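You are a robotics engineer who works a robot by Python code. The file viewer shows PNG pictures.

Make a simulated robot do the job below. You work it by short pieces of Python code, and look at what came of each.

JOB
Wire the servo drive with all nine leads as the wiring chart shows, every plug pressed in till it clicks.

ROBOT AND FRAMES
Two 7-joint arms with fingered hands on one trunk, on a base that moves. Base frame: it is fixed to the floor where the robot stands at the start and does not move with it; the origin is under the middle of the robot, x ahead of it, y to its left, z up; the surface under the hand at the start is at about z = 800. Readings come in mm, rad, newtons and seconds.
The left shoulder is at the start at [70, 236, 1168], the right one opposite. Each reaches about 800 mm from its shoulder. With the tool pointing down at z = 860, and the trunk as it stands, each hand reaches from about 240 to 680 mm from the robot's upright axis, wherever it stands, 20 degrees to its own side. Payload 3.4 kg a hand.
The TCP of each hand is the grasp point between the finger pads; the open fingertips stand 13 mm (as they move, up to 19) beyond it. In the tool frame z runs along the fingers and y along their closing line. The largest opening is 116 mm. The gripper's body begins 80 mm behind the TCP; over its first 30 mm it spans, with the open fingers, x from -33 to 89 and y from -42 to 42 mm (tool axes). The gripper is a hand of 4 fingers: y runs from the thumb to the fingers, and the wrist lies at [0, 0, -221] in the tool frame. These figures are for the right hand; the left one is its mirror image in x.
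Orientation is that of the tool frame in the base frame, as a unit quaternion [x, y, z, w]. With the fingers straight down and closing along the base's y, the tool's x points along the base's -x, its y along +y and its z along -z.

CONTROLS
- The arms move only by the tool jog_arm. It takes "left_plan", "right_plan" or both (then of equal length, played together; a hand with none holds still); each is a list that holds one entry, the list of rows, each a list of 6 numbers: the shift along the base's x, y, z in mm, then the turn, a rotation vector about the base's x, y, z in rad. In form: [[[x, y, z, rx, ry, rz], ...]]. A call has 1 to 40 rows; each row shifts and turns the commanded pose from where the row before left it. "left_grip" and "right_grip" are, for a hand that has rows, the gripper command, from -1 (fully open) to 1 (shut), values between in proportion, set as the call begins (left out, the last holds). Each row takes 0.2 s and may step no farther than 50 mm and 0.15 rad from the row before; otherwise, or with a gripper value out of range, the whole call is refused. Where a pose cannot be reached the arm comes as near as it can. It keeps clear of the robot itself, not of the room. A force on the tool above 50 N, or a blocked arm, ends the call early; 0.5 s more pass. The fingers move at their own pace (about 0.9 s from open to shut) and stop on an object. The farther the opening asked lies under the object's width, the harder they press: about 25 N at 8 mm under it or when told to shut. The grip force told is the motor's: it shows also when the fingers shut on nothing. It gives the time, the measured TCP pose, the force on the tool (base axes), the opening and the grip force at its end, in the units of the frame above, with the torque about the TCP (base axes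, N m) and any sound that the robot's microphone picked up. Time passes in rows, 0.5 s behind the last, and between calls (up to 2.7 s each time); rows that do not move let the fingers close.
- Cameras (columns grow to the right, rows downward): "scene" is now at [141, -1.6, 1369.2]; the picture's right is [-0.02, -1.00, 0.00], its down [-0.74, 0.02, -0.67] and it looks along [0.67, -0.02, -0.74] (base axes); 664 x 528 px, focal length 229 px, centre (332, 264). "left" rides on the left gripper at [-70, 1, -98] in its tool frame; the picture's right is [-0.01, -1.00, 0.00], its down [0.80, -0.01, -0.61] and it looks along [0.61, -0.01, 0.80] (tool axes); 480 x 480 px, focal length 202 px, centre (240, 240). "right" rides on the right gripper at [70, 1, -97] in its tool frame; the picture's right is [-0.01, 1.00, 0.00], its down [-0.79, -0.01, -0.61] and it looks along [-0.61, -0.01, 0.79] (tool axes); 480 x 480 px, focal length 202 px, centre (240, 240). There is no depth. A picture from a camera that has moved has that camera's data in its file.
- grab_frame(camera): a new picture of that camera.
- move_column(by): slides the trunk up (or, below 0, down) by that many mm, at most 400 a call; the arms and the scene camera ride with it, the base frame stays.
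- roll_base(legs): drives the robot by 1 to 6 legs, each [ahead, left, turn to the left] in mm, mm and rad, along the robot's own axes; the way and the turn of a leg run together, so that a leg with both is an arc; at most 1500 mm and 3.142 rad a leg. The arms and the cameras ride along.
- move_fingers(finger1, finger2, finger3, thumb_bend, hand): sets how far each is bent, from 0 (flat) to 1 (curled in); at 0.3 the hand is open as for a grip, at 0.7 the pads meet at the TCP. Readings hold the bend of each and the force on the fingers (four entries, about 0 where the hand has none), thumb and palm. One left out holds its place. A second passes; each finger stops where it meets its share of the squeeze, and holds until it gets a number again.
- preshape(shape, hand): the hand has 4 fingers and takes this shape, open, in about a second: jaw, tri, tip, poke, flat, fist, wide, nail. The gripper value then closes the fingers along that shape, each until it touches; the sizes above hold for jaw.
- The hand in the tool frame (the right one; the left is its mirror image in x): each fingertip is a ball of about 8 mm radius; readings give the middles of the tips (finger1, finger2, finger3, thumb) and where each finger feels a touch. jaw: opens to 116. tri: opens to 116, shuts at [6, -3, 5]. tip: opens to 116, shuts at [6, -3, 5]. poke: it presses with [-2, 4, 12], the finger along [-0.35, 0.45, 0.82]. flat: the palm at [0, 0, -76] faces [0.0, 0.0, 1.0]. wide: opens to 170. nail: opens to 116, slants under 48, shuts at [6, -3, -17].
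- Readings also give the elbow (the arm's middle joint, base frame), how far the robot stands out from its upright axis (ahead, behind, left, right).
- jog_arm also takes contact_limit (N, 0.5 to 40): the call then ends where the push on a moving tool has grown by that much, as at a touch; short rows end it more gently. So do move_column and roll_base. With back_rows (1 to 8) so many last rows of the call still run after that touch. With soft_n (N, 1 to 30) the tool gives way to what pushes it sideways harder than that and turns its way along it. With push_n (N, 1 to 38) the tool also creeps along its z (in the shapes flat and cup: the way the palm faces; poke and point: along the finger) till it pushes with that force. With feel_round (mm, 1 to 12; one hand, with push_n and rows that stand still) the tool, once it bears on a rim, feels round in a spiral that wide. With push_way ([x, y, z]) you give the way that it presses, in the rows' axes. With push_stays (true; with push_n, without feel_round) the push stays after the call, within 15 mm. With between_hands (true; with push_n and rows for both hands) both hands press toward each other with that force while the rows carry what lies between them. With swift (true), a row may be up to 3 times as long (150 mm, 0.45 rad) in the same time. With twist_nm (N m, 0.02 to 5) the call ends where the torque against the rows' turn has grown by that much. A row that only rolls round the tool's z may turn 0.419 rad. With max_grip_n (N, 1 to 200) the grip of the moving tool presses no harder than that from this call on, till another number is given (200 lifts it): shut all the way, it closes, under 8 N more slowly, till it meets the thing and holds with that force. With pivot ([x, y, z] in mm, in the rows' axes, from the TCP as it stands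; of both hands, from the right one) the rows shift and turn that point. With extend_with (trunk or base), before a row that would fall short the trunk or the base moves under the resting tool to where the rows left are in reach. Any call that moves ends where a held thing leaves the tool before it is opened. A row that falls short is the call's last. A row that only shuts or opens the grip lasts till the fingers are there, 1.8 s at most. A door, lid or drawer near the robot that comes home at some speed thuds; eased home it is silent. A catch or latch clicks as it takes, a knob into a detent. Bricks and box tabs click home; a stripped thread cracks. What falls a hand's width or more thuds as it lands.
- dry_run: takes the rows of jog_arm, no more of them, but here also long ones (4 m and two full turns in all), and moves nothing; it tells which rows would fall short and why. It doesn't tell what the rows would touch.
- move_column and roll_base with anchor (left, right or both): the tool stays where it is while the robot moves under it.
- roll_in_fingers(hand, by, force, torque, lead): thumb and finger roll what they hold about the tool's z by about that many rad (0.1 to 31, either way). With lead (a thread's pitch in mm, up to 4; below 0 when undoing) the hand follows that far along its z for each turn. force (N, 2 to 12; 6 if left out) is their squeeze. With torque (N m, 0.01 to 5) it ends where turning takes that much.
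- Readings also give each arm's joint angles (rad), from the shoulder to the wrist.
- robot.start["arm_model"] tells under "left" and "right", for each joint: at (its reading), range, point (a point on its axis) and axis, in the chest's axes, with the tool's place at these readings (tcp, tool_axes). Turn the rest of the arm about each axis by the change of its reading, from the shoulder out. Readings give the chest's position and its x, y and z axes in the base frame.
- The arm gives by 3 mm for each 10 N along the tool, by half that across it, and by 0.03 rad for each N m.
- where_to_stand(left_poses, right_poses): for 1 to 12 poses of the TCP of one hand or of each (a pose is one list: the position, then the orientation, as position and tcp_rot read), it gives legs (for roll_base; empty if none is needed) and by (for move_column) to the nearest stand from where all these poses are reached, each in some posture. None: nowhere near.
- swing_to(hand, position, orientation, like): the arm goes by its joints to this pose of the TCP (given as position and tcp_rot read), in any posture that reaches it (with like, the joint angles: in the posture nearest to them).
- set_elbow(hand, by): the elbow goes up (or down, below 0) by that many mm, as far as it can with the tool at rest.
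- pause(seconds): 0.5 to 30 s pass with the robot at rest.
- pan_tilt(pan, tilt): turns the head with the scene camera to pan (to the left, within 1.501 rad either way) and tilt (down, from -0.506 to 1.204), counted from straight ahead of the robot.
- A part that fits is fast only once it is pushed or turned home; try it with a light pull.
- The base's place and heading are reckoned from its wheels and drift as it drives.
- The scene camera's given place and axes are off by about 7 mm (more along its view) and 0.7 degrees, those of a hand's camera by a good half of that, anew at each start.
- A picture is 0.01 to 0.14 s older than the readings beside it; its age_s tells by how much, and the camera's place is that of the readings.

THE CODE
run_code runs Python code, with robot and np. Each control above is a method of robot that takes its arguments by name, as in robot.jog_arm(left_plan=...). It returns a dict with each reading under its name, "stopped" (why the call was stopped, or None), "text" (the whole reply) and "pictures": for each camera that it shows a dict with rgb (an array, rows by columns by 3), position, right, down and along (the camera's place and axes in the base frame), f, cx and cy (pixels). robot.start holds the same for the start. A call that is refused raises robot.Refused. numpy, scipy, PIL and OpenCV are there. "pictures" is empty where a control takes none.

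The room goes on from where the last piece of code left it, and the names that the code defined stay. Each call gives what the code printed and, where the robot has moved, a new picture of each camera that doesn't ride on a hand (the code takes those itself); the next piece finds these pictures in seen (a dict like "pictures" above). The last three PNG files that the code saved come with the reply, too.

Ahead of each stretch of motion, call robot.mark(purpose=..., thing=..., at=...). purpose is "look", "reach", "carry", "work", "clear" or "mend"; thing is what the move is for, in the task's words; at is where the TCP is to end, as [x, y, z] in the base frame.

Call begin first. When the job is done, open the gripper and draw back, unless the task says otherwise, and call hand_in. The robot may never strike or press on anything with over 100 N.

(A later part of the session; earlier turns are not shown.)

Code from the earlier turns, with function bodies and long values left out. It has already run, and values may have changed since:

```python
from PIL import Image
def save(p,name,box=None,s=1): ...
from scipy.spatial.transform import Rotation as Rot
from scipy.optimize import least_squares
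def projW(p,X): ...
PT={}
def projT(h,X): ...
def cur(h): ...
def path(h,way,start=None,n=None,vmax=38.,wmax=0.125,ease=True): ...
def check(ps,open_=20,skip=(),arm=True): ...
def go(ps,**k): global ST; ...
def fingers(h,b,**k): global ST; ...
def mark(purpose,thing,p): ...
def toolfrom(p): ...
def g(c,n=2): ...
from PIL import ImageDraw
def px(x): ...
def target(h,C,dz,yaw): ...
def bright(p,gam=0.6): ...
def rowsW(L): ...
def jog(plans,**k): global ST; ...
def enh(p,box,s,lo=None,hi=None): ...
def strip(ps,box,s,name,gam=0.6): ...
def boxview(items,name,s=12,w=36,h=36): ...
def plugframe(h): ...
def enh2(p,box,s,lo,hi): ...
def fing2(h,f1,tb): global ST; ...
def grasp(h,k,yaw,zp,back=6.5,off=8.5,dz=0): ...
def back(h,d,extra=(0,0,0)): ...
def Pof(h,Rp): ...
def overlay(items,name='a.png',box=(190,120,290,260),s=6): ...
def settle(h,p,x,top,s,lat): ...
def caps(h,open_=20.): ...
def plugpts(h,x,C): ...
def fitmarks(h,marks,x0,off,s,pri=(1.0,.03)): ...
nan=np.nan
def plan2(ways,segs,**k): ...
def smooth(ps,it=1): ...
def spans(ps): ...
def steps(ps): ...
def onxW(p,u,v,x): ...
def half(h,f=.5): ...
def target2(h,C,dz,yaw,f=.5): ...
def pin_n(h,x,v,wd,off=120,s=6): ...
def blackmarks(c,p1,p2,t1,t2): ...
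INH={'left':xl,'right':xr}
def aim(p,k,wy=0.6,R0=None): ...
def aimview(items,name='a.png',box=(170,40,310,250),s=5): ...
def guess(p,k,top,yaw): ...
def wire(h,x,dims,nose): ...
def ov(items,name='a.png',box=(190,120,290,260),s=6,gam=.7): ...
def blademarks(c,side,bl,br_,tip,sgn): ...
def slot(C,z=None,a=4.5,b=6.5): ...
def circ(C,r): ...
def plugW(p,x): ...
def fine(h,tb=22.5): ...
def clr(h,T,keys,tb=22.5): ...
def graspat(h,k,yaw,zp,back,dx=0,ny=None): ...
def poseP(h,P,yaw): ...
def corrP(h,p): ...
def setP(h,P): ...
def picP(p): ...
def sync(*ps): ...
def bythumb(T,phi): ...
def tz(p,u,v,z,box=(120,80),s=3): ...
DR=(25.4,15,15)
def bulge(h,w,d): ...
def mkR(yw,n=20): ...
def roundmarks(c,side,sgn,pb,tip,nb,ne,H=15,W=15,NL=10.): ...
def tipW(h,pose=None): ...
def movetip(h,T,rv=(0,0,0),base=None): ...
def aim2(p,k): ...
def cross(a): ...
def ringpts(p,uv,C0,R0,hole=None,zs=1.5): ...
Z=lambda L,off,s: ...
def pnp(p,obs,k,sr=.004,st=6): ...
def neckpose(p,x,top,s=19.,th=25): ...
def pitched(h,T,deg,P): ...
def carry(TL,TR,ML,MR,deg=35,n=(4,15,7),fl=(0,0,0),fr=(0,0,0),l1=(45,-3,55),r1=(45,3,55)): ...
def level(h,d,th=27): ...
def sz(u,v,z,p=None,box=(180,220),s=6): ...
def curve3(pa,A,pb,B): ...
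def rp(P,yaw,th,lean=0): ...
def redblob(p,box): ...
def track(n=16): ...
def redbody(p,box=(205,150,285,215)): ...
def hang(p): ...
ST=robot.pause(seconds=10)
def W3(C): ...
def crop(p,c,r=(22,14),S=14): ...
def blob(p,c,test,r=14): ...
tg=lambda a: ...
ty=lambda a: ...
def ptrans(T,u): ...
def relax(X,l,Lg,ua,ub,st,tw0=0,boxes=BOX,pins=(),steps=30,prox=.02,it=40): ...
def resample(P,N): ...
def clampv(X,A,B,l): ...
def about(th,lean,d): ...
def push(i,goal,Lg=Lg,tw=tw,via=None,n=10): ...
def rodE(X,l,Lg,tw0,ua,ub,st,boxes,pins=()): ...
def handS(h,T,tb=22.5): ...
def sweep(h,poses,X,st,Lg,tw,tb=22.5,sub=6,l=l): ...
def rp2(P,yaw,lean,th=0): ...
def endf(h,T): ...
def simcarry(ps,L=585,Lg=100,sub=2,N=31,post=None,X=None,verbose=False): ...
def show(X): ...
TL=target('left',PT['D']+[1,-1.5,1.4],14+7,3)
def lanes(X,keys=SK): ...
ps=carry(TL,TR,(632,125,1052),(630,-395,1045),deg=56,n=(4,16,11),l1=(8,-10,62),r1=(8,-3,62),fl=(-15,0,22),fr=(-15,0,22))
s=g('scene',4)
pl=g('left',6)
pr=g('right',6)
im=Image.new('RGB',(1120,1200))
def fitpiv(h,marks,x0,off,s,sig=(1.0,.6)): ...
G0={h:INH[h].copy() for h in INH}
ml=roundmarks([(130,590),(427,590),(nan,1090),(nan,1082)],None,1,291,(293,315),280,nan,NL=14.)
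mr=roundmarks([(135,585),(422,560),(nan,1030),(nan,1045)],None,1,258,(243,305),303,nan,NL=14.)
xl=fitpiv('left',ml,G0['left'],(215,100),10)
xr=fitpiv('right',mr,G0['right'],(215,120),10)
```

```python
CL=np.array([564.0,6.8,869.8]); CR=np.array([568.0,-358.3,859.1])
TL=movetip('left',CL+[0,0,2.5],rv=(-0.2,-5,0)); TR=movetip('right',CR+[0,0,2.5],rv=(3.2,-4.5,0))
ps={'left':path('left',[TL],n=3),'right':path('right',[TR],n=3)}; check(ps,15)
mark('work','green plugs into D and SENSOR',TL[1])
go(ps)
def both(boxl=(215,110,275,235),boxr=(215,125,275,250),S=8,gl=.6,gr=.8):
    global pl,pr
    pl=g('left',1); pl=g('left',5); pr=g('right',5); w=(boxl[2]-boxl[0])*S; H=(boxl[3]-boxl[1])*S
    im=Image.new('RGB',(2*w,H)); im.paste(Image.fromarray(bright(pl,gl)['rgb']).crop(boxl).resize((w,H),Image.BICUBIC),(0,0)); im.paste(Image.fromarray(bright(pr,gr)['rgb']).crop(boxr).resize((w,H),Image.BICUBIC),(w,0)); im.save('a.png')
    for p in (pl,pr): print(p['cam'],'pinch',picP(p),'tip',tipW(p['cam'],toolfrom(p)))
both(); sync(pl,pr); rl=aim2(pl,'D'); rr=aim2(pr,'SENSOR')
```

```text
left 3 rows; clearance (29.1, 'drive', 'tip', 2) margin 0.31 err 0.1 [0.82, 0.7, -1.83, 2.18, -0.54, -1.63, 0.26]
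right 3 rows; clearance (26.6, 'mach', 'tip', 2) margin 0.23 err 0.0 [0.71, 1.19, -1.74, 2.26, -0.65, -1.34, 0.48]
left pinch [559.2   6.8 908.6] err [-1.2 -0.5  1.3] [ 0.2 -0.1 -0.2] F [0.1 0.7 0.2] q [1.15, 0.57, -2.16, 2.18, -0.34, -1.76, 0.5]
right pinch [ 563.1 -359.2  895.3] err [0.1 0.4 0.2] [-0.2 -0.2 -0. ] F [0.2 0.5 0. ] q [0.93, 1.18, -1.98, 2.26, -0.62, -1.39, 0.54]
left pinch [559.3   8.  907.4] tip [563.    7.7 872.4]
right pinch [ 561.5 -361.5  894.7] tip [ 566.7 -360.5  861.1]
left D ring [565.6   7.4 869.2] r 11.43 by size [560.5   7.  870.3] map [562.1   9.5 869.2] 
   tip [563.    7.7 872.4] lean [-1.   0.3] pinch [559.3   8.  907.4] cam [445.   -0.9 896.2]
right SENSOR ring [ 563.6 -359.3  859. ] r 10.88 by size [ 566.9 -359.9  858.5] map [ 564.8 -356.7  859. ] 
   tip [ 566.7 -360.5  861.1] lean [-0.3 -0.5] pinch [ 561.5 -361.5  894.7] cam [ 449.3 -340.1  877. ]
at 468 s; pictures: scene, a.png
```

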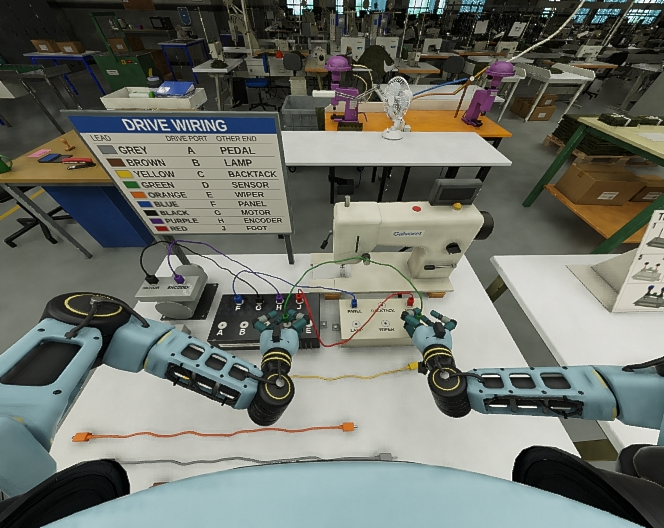

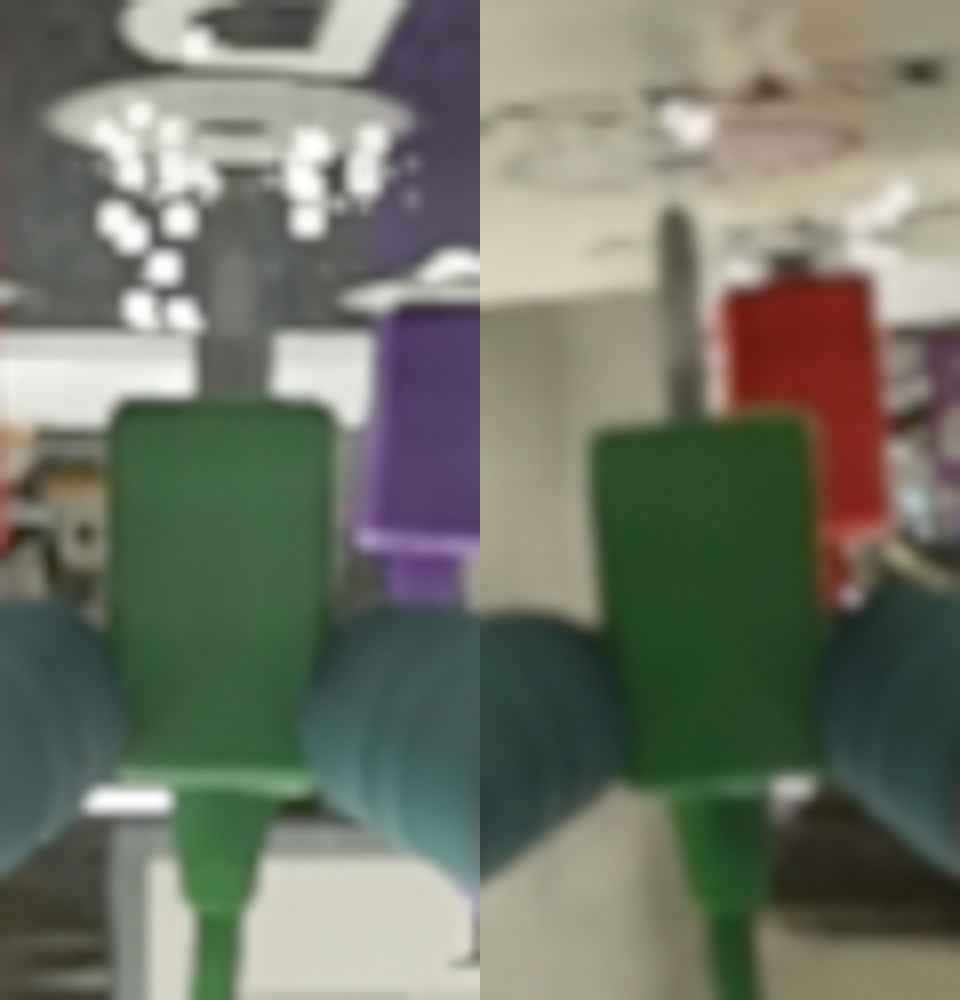

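```python
jog({'left':[[0.3,0,-1.5,0,0,0]]+[[0,0,-2,0,0,0]]*4,'right':[[0.8,0.6,-1.2,0,0,0]]+[[0,0,-2,0,0,0]]*4},contact_limit=3)
both()
```

```text
left pinch [561.1   8.9 903.2] F [ 0.   0.4 -0.4] mean [0. 0. 0.] M [-0.02, 0.04, 0.0] fing 8.9 8.5
right pinch [ 564.1 -360.4  891.9] F [0.5 0.7 0.1] mean [0. 0. 0.] M [0.03, 0.02, -0.01] fing 6.4 6.4
  > stopped in row 5 (right hand): the force on the tool changed by as much as was asked; the commanded pose now lies on the row's line, as far along as the tool got
left pinch [559.3   9.7 903.1] tip [563.2   9.4 868.2]
right pinch [ 561.6 -361.7  892.8] tip [ 566.7 -360.6  859.2]
at 470 s; pictures: scene, a.png
```

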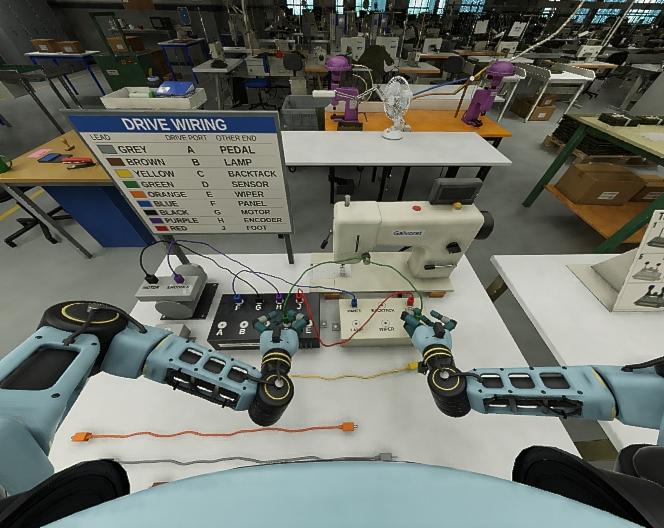

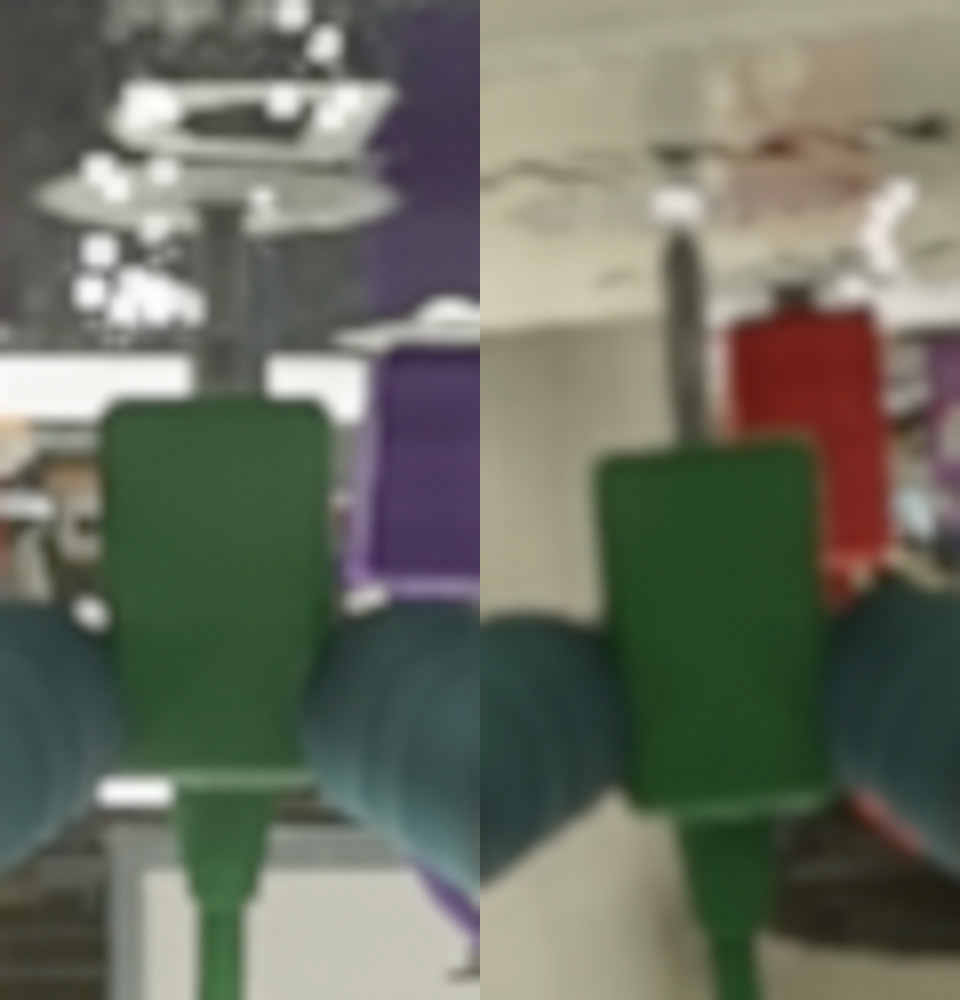

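```python
pr=g('right',12)
a=pr['rgb'][135:200,205:290].astype(float); a=np.clip((a-60)/(215-60),0,1)*255
Image.fromarray(a.astype(np.uint8)).resize((85*13,65*13),Image.BICUBIC).save('a.png')
m=pr['rgb'].astype(float).mean(2)
for v in range(146,158): print(v,m[v,232:249].round().astype(int))
print(projW(pr,[[566.9,-359.9,858.5],[563,-359.2,858.5],[570,-360.5,858.5]]),projW(pr,PT['FOOT']+[1.3,-1.5,0]),projW(pr,PT['FOOT']+[-6,0,0]),projW(pr,PT['FOOT']+[-6,0,25.4]))
```

```text
146 [123 123 126 130 129 120 108 101 103 115 134 151 152 140 124 115 113]
147 [129 133 136 138 135 129 120 112 110 116 131 147 151 140 122 113 111]
148 [130 136 142 143 146 154 156 153 150 144 139 142 144 135 120 112 111]
149 [136 138 141 144 161 187 198 199 197 183 158 140 134 129 120 113 111]
150 [140 140 139 144 165 196 209 212 212 199 171 139 125 126 125 118 113]
151 [141 141 141 145 161 183 193 196 198 191 169 141 127 131 132 119 113]
152 [143 142 142 144 151 159 160 158 162 166 158 145 135 136 134 121 116]
153 [148 146 143 142 140 138 130 117 121 137 145 146 144 144 142 136 135]
154 [155 154 152 150 147 136 112  85  83 106 133 150 157 158 155 153 154]
155 [161 160 160 160 155 135  97  61  54  82 123 155 167 168 165 164 166]
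156 [165 163 164 164 155 126  82  50  46  67 110 150 169 172 170 170 172]
157 [168 165 165 166 154 119  75  50  47  60  99 142 164 169 169 166 163]
[[240.7 148.9]
 [240.7 147.7]
 [240.6 149.8]] [255.5 159.3] [256.5 158.2] [258.  191.5]
at 470 s; pictures: a.png
```

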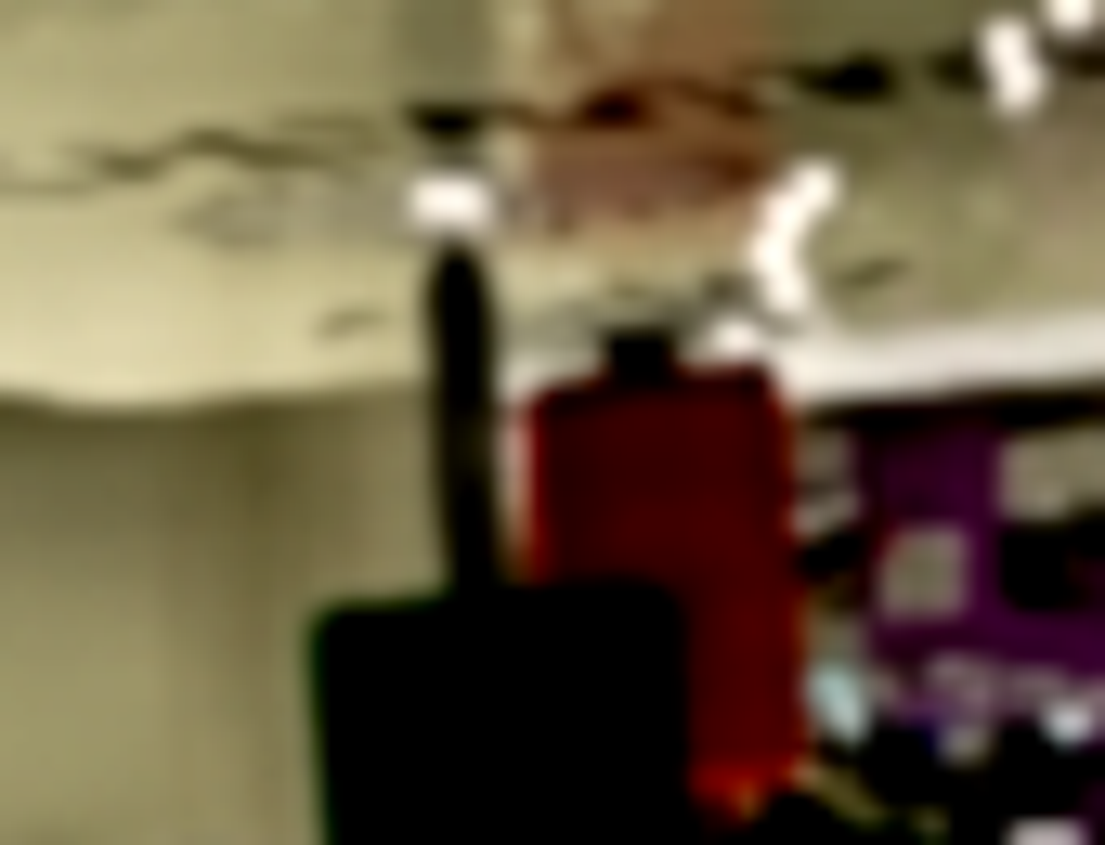

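```python
sync(pl,pr)
Z6=[0]*6
jog({'left':[[0,-0.6,0,0,0,0]]+[Z6]*6,'right':[[0.2,1.3,0,0,0,0]]+[Z6]*6},push_n=2.5,push_way=[0,0,-1])
both(boxl=(215,120,275,235),boxr=(215,135,275,250))
```

```text
left pinch [559.6   8.3 901.2] F [-0.1 -0.3  1.8] mean [-0.3 -0.3  1.5] M [-0.01, -0.0, -0.02] fing 9.0 8.7
right pinch [ 562.5 -357.6  891.1] F [-0.5 -1.   1.8] mean [-0.2 -0.1  1.9] M [0.01, 0.0, -0.01] fing 6.6 6.6
left pinch [559.8   9.1 902. ] tip [563.8   8.7 867. ]
right pinch [ 562.  -358.6  890.7] tip [ 567.2 -357.5  857.2]
at 472 s; pictures: scene, a.png
```

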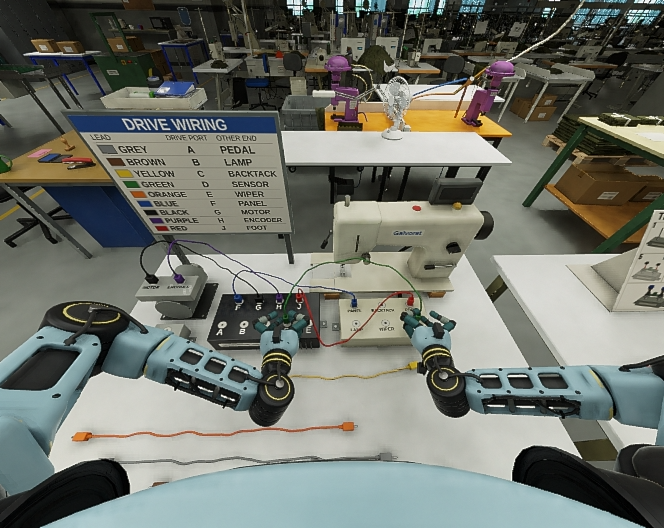

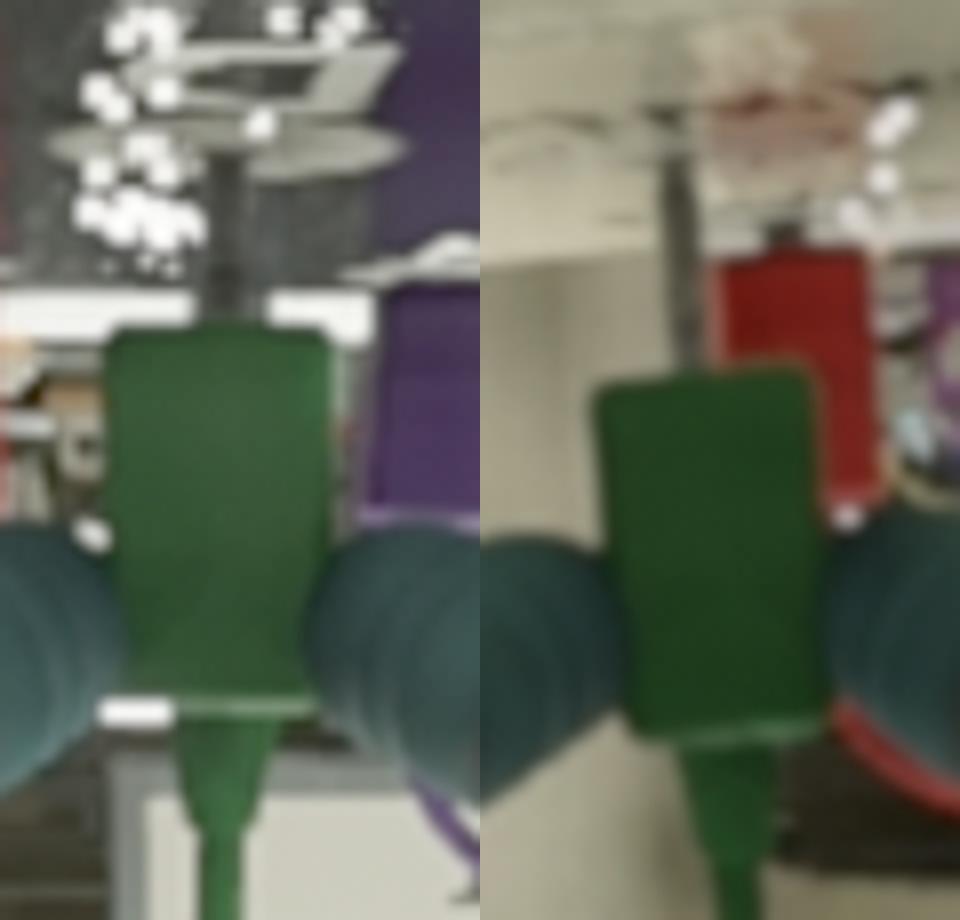

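```python
s=g('scene',24)
def boxw(C,z0,z1,hw=7.5,yaw=0):
    c,s_=np.cos(np.radians(yaw)),np.sin(np.radians(yaw)); q=[(a*c-b*s_,a*s_+b*c) for a,b in ((-hw,-hw),(hw,-hw),(hw,hw),(-hw,hw),(-hw,-hw))]
    return [[(C[0]+a,C[1]+b,z) for a,b in q] for z in (z0,z1)]+[[(C[0],C[1],z1),(C[0],C[1],z1+10)]]
def ringw(C,r=11): return [[(C[0]+r*np.cos(a),C[1]+r*np.sin(a),C[2]) for a in np.linspace(0,6.3,30)]]
def sov(p,box,lines,S=16,gam=.8):
    im=Image.fromarray(bright(p,gam)['rgb']).crop(box).resize(((box[2]-box[0])*S,(box[3]-box[1])*S),Image.BICUBIC); d=ImageDraw.Draw(im)
    for l_ in lines: d.line([tuple(v) for v in (projW(p,np.array(l_))-box[:2])*S],fill=(255,0,255))
    return im
sov(s,(375,292,440,335),boxw(PT['SENSOR'],873,898.4,yaw=-10)+ringw(PT['WIPER'])+ringw(PT['BACKTACK'])+boxw(PT['FOOT'],864.5,890),S=17).save('a.png')
sov(s,(255,292,320,335),boxw(PT['D'],880.3,905.7,yaw=3)+ringw(PT['E'])+boxw(PT['J'],869.3,894.7),S=17,gam=.6).save('b.png')
```

```text
at 472 s; pictures: a.png, b.png
```

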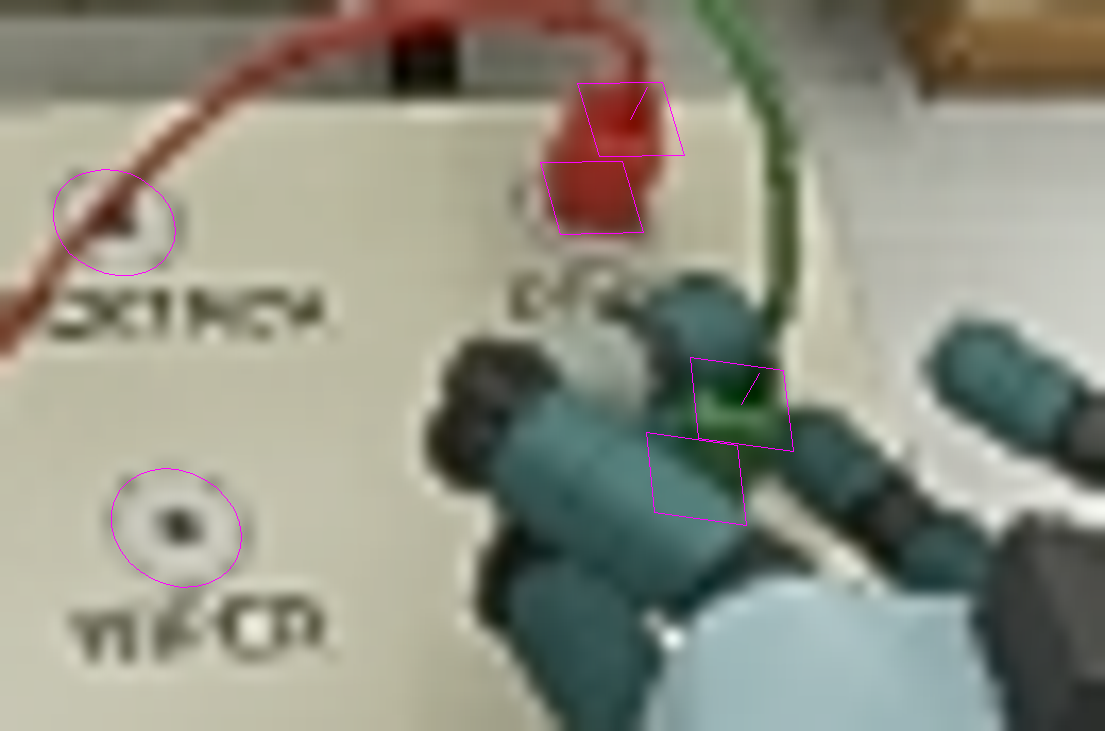

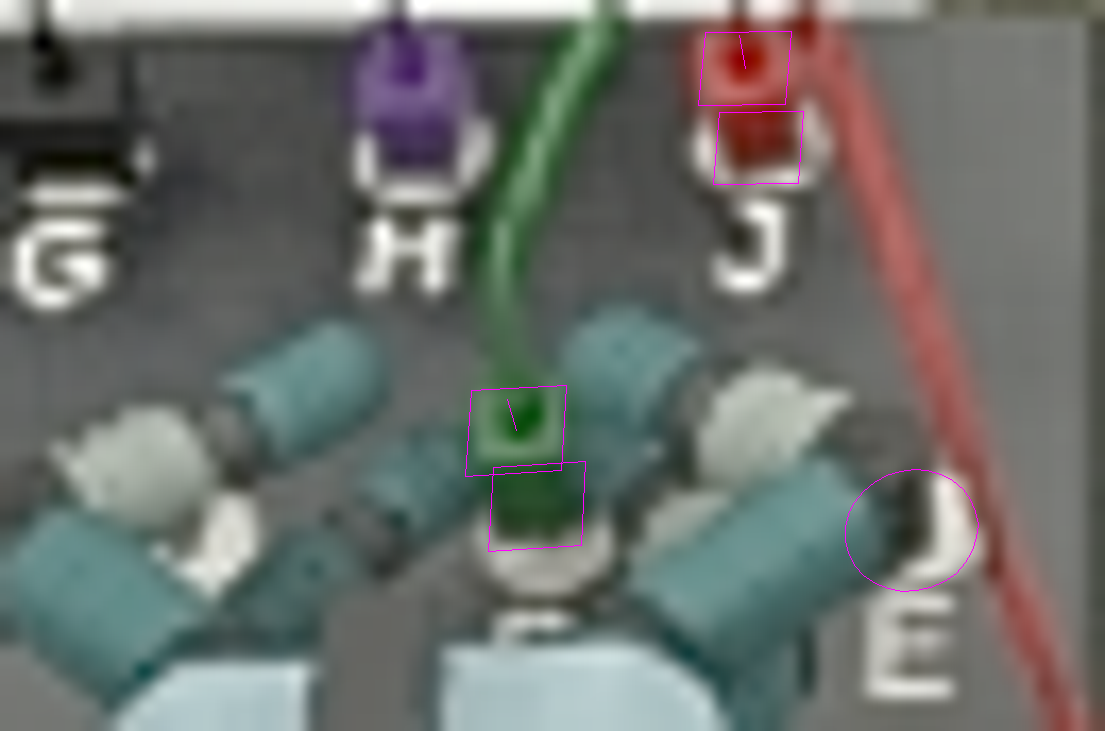

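```python
sync(pl,pr)
jog({'right':[[-1.2,0,1.5,0,0,0],[-1.5,0,0,0,0,0]]})
jog({'left':[[-0.5,-0.4,0,0,0,0]]+[Z6]*7,'right':[Z6]*8},push_n=3,push_way=[0,0,-1])
both(boxl=(215,120,275,235),boxr=(215,135,275,250))
```

```text
right pinch [ 561.1 -359.4  891.3] F [-0.4  0.4 -0.3] mean [0. 0. 0.] M [0.04, 0.02, -0.03] fing 6.4 6.4
left pinch [558.9   8.1 900.7] F [-1.1 -0.2  2.9] mean [-0.3 -0.2  2.2] M [-0.02, 0.03, 0.06] fing 8.9 8.9
right pinch [ 559.1 -358.5  887.9] F [0.4 1.  1.2] mean [-0.   0.   0.7] M [0.01, -0.02, -0.01] fing 6.6 6.3
left pinch [558.9   8.6 901.6] tip [562.8   8.3 866.7]
right pinch [ 558.8 -359.6  887.9] tip [ 563.9 -358.6  854.3]
at 474 s; pictures: scene, a.png
```

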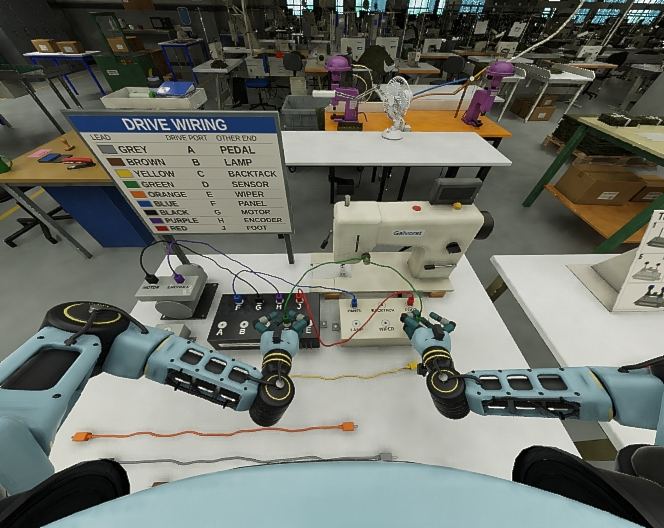

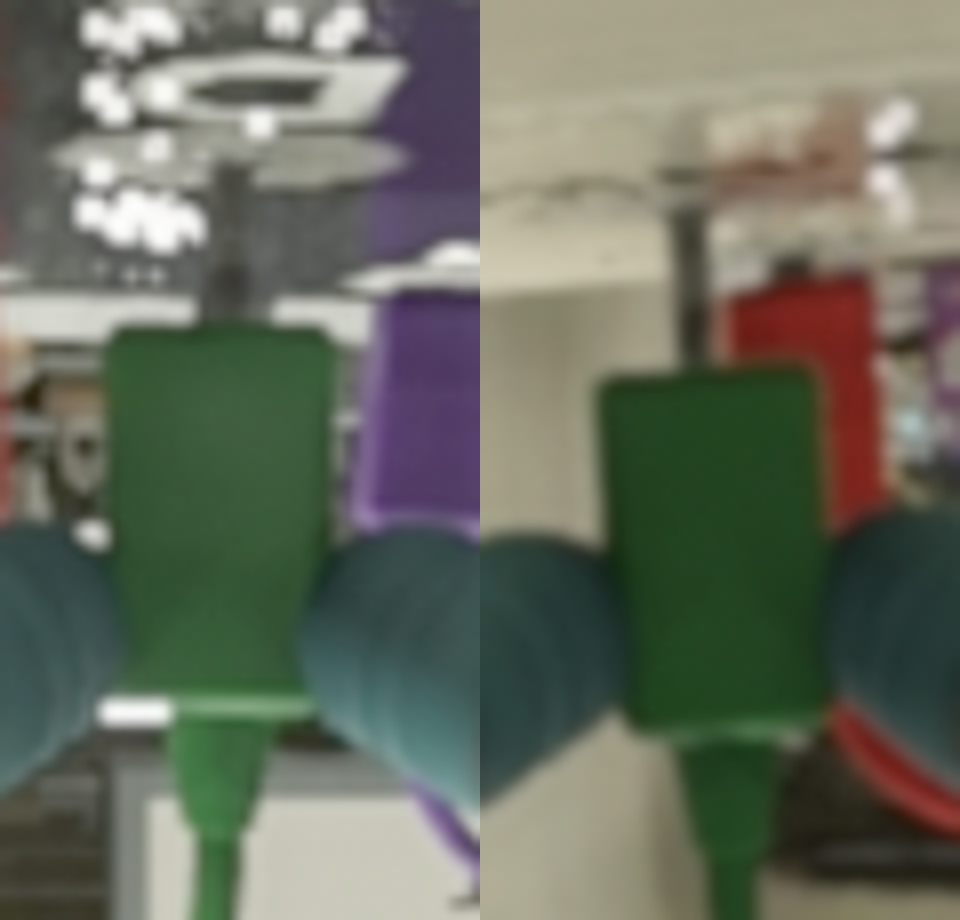

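```python
sync(pl,pr)
jog({'left':[[-0.5,-0.3,0,0,0,0]]+[Z6]*8,'right':[Z6]*9},push_n=5,push_way=[0,0,-1])
both(boxl=(215,120,275,235),boxr=(215,135,275,250))
```

```text
left pinch [558.6   7.5 899.4] F [-0.7 -0.3  3.3] mean [-0.2 -0.1  3.6] M [-0.05, -0.01, 0.02] fing 9.1 8.9
right pinch [ 561.4 -357.8  886.8] F [0.3 0.8 4.1] mean [-0.4  0.3  3.3] M [0.03, -0.01, -0.02] fing 6.6 6.5
left pinch [559.2   7.8 900.2] tip [563.    7.4 865.3]
right pinch [ 559.6 -358.9  888.1] tip [ 564.7 -357.8  854.6]
at 476 s; pictures: scene, a.png
```

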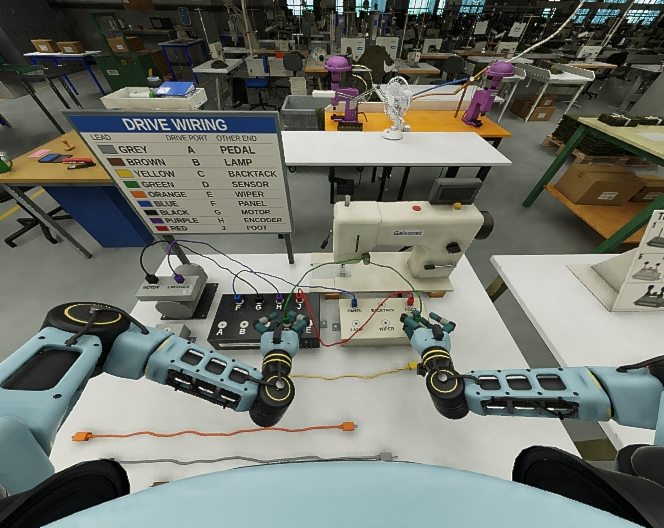

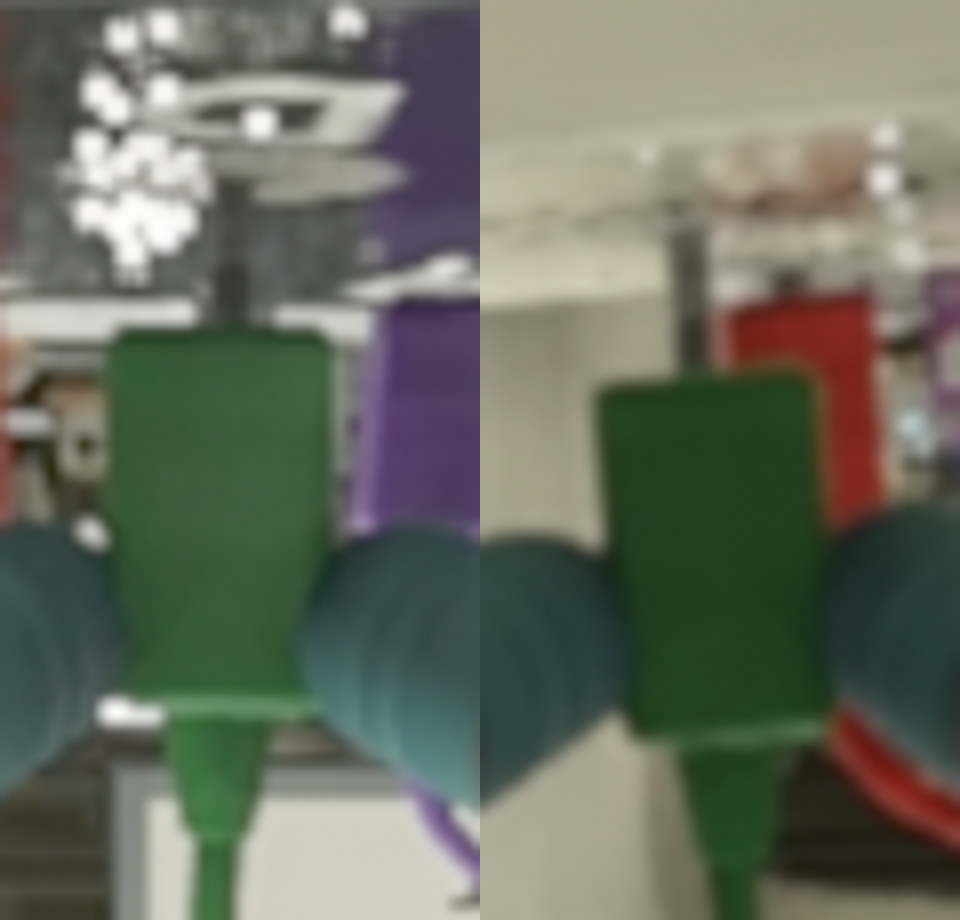

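```python
sync(pl,pr)
jog({'left':[[0,0,-.7,0,0,0]]*4+[Z6]*2,'right':[[0,0,-.5,0,0,0]]*4+[Z6]*2})
both(boxl=(215,120,275,235),boxr=(215,135,275,250))
```

```text
left pinch [557.6   7.6 897.1] F [-0.8  0.1  5. ] mean [-0.1  0.3  4. ] M [0.0, 0.03, 0.01] fing 9.0 9.4
right pinch [ 560.5 -359.   885.6] F [-0.8 -0.5  3.4] mean [0.1 0.3 2.6] M [0.02, -0.01, 0.0] fing 6.7 6.5
left pinch [558.3   6.1 896.4] tip [562.3   5.7 861.4]
right pinch [ 559.5 -359.4  886.6] tip [ 564.6 -358.3  853. ]
at 478 s; pictures: scene, a.png
```

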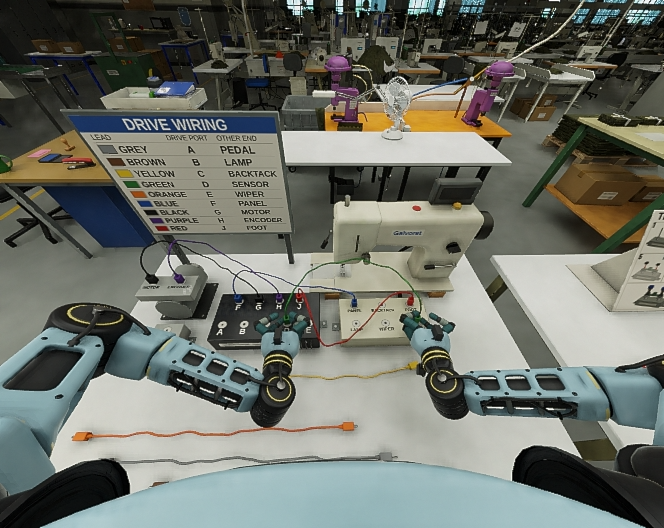

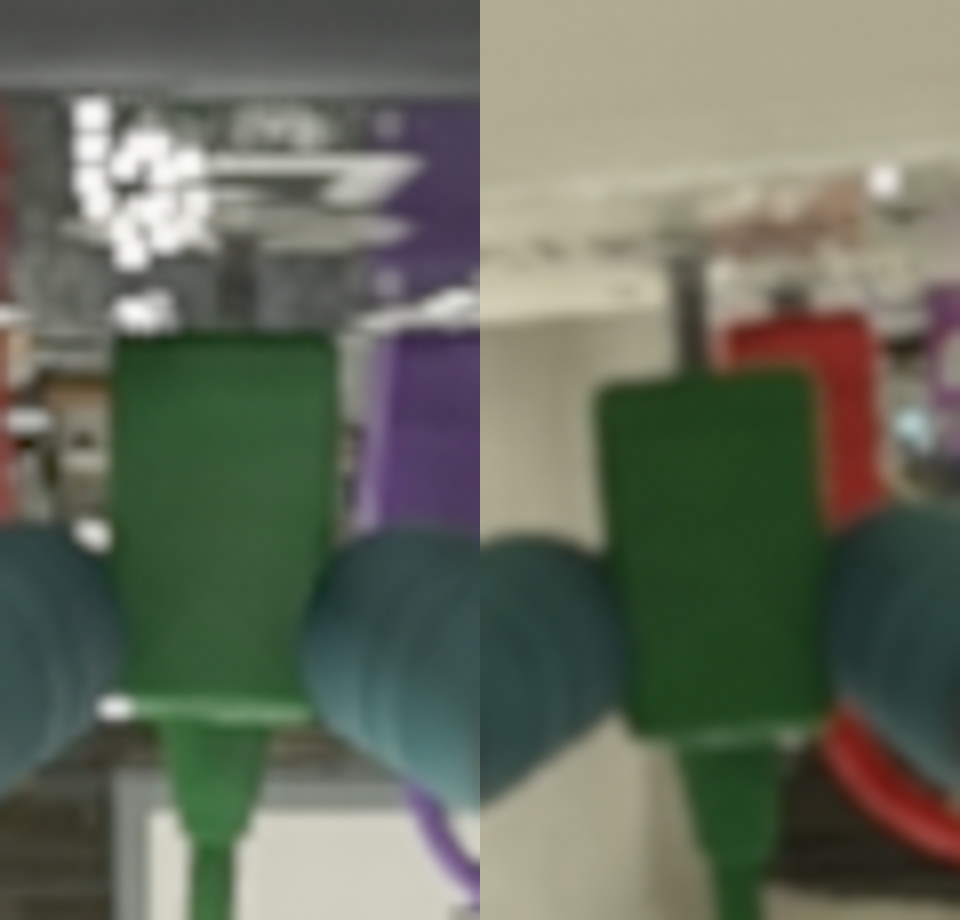

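```python
sync(pl,pr)
fingers('left',0.61); fingers('right',0.61)
TL=level('left',[4,-1.3,18.5]); TR=level('right',[4.3,2.8,20.5])
go({'left':path('left',[TL],n=4),'right':path('right',[TR],n=4)})
both(boxl=(205,100,285,235),boxr=(200,115,280,250),S=7)
s=g('scene',8); 
im=Image.new('RGB',(1120,600)); im.paste(sov(s,(268,297,308,340),[],S=14,gam=.6),(0,0)); im.paste(sov(s,(400,292,440,335),[],S=14),(560,0)); im.save('b.png')
```

```text
left bend [0.6, 0.66, 0.66, 0.6] forces [0.0, 0.0, 0.0, 0.0, 0.0, 0.1] tips [-19.2, 21.9, 4.8] [-18.9, -22.3, 3.9] open 28.8 grip 0.1
right bend [0.61, 0.66, 0.66, 0.61] forces [0.0, 0.0, 0.0, 0.0, 0.0, 0.0] tips [19.3, 20.7, 4.8] [17.6, -20.4, 5.2] open 27.7 grip 0.1
left pinch [562.9   6.3 914.2] err [0.8 0.8 0.9] [0.2 0.1 0.2] F [ 0.1 -0.9  0.6] q [1.14, 0.64, -2.03, 2.24, -0.21, -1.69, 0.38]
right pinch [ 564.9 -356.4  905. ] err [0.3 0.5 0.7] [ 0.4 -0.2 -0.1] F [-0.7  0.2 -0.3] q [0.98, 1.22, -1.93, 2.34, -0.44, -1.33, 0.38]
left pinch [562.7   5.5 913.8] tip [562.2   5.3 878.6]
right pinch [ 564.3 -357.7  903.9] tip [ 565.6 -357.8  869.9]
at 481 s; pictures: scene, a.png, b.png
```

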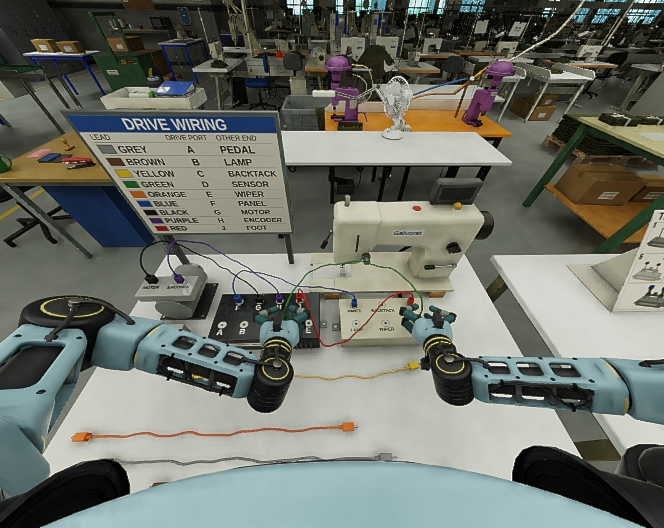

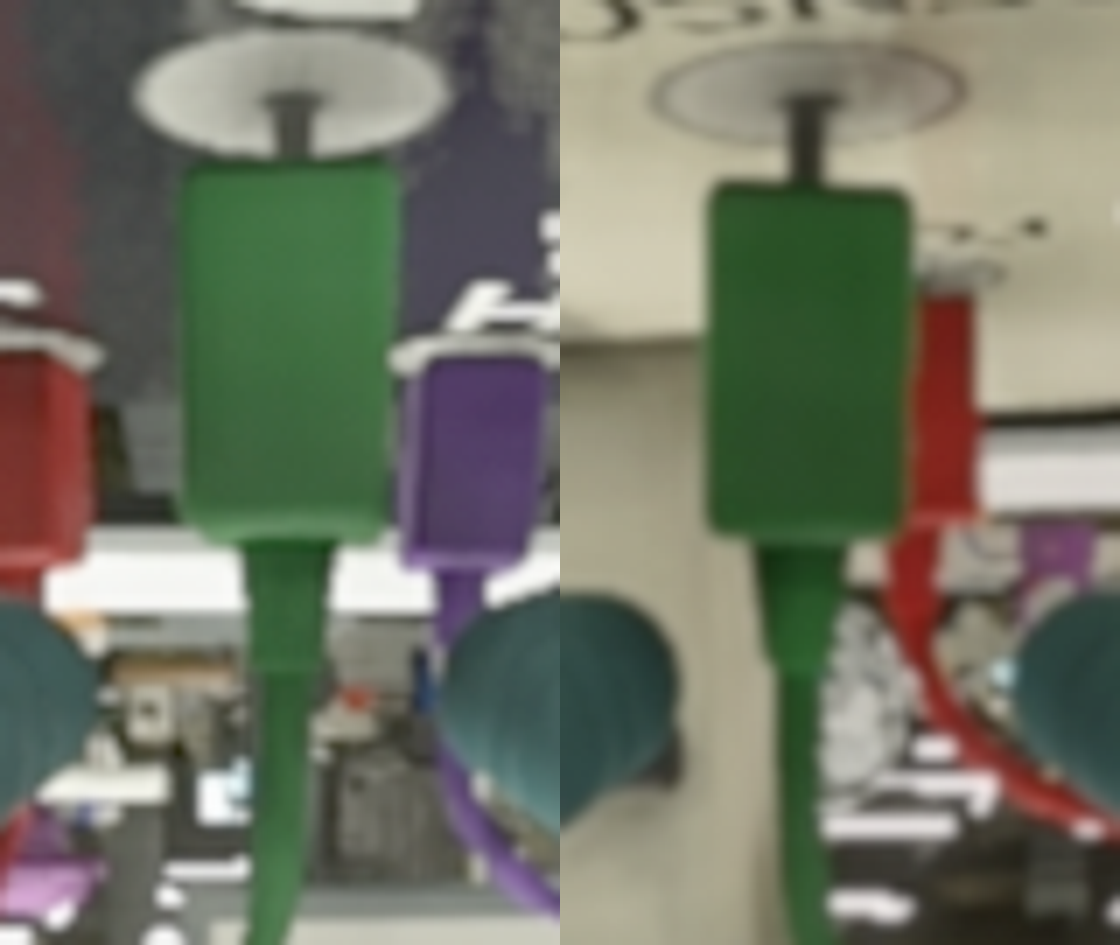

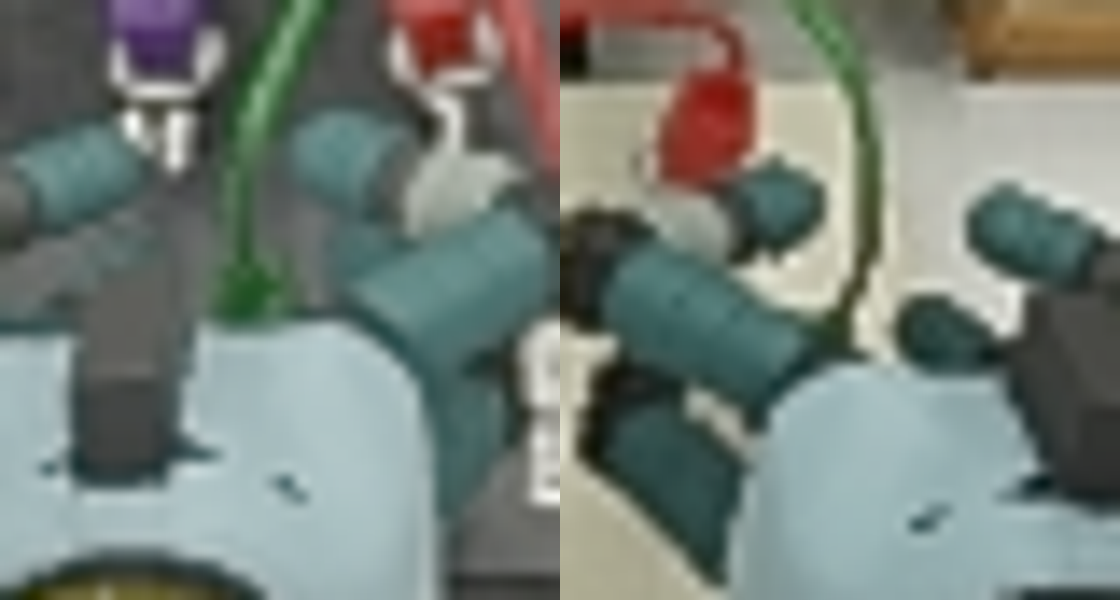

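```python
sync(pl,pr)
jog({'left':[[0,1.2,0,0,0,0]],'right':[[0.5,-3.3,0,0,0,0]]})
fingers('left',0.688); fingers('right',0.688)
mark('work','press green plugs home in D and SENSOR',cur('left')[1]+[0,0,-14])
jog({'left':[[0,0,-3,0,0,0]]*2+[[0,0,-2,0,0,0]]*5},contact_limit=24)
jog({'right':[[0,0,-3,0,0,0]]*2+[[0,0,-2,0,0,0]]*6},contact_limit=24)
both(boxl=(205,120,285,235),boxr=(200,135,280,250),S=7)
```

```text
left pinch [563.2   7.3 914.4] F [ 0.2 -1.1  0.4] mean [0. 0. 0.] M [0.02, 0.01, 0.03] fing 0.1 0.1
right pinch [ 566.6 -358.5  903.8] F [ 0.2 -0.2 -0.7] mean [0. 0. 0.] M [-0.04, -0.02, 0.0] fing 0.0 0.0
left bend [0.68, 0.66, 0.66, 0.68] forces [0.1, 0.0, 0.0, 0.0, 0.0, 0.0] tips [-19.0, 12.1, 3.6] [-19.0, -11.5, 4.2] open 7.8 grip 0.0
right bend [0.68, 0.66, 0.66, 0.69] forces [0.0, 0.1, 0.0, 0.0, 0.1, 0.0] tips [18.6, 11.6, 4.0] [19.0, -11.7, 5.7] open 7.8 grip 0.0
left pinch [562.3   7.3 900.6] F [0.7 0.6 9.1] mean [0. 0. 0.] M [0.02, 0.03, -0.01] fing 4.1 4.5
  > heard: snap
right pinch [ 564.8 -358.5  890.5] F [-1.7  0.7 14. ] mean [0. 0. 0.] M [0.05, 0.05, 0.03] fing 8.3 5.4
  > heard: snap
left pinch [562.7   8.3 900.6] tip [562.3   8.  865.4]
right pinch [ 563.5 -359.   890.3] tip [ 565.  -359.   856.4]
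at 488 s; pictures: scene, a.png
```

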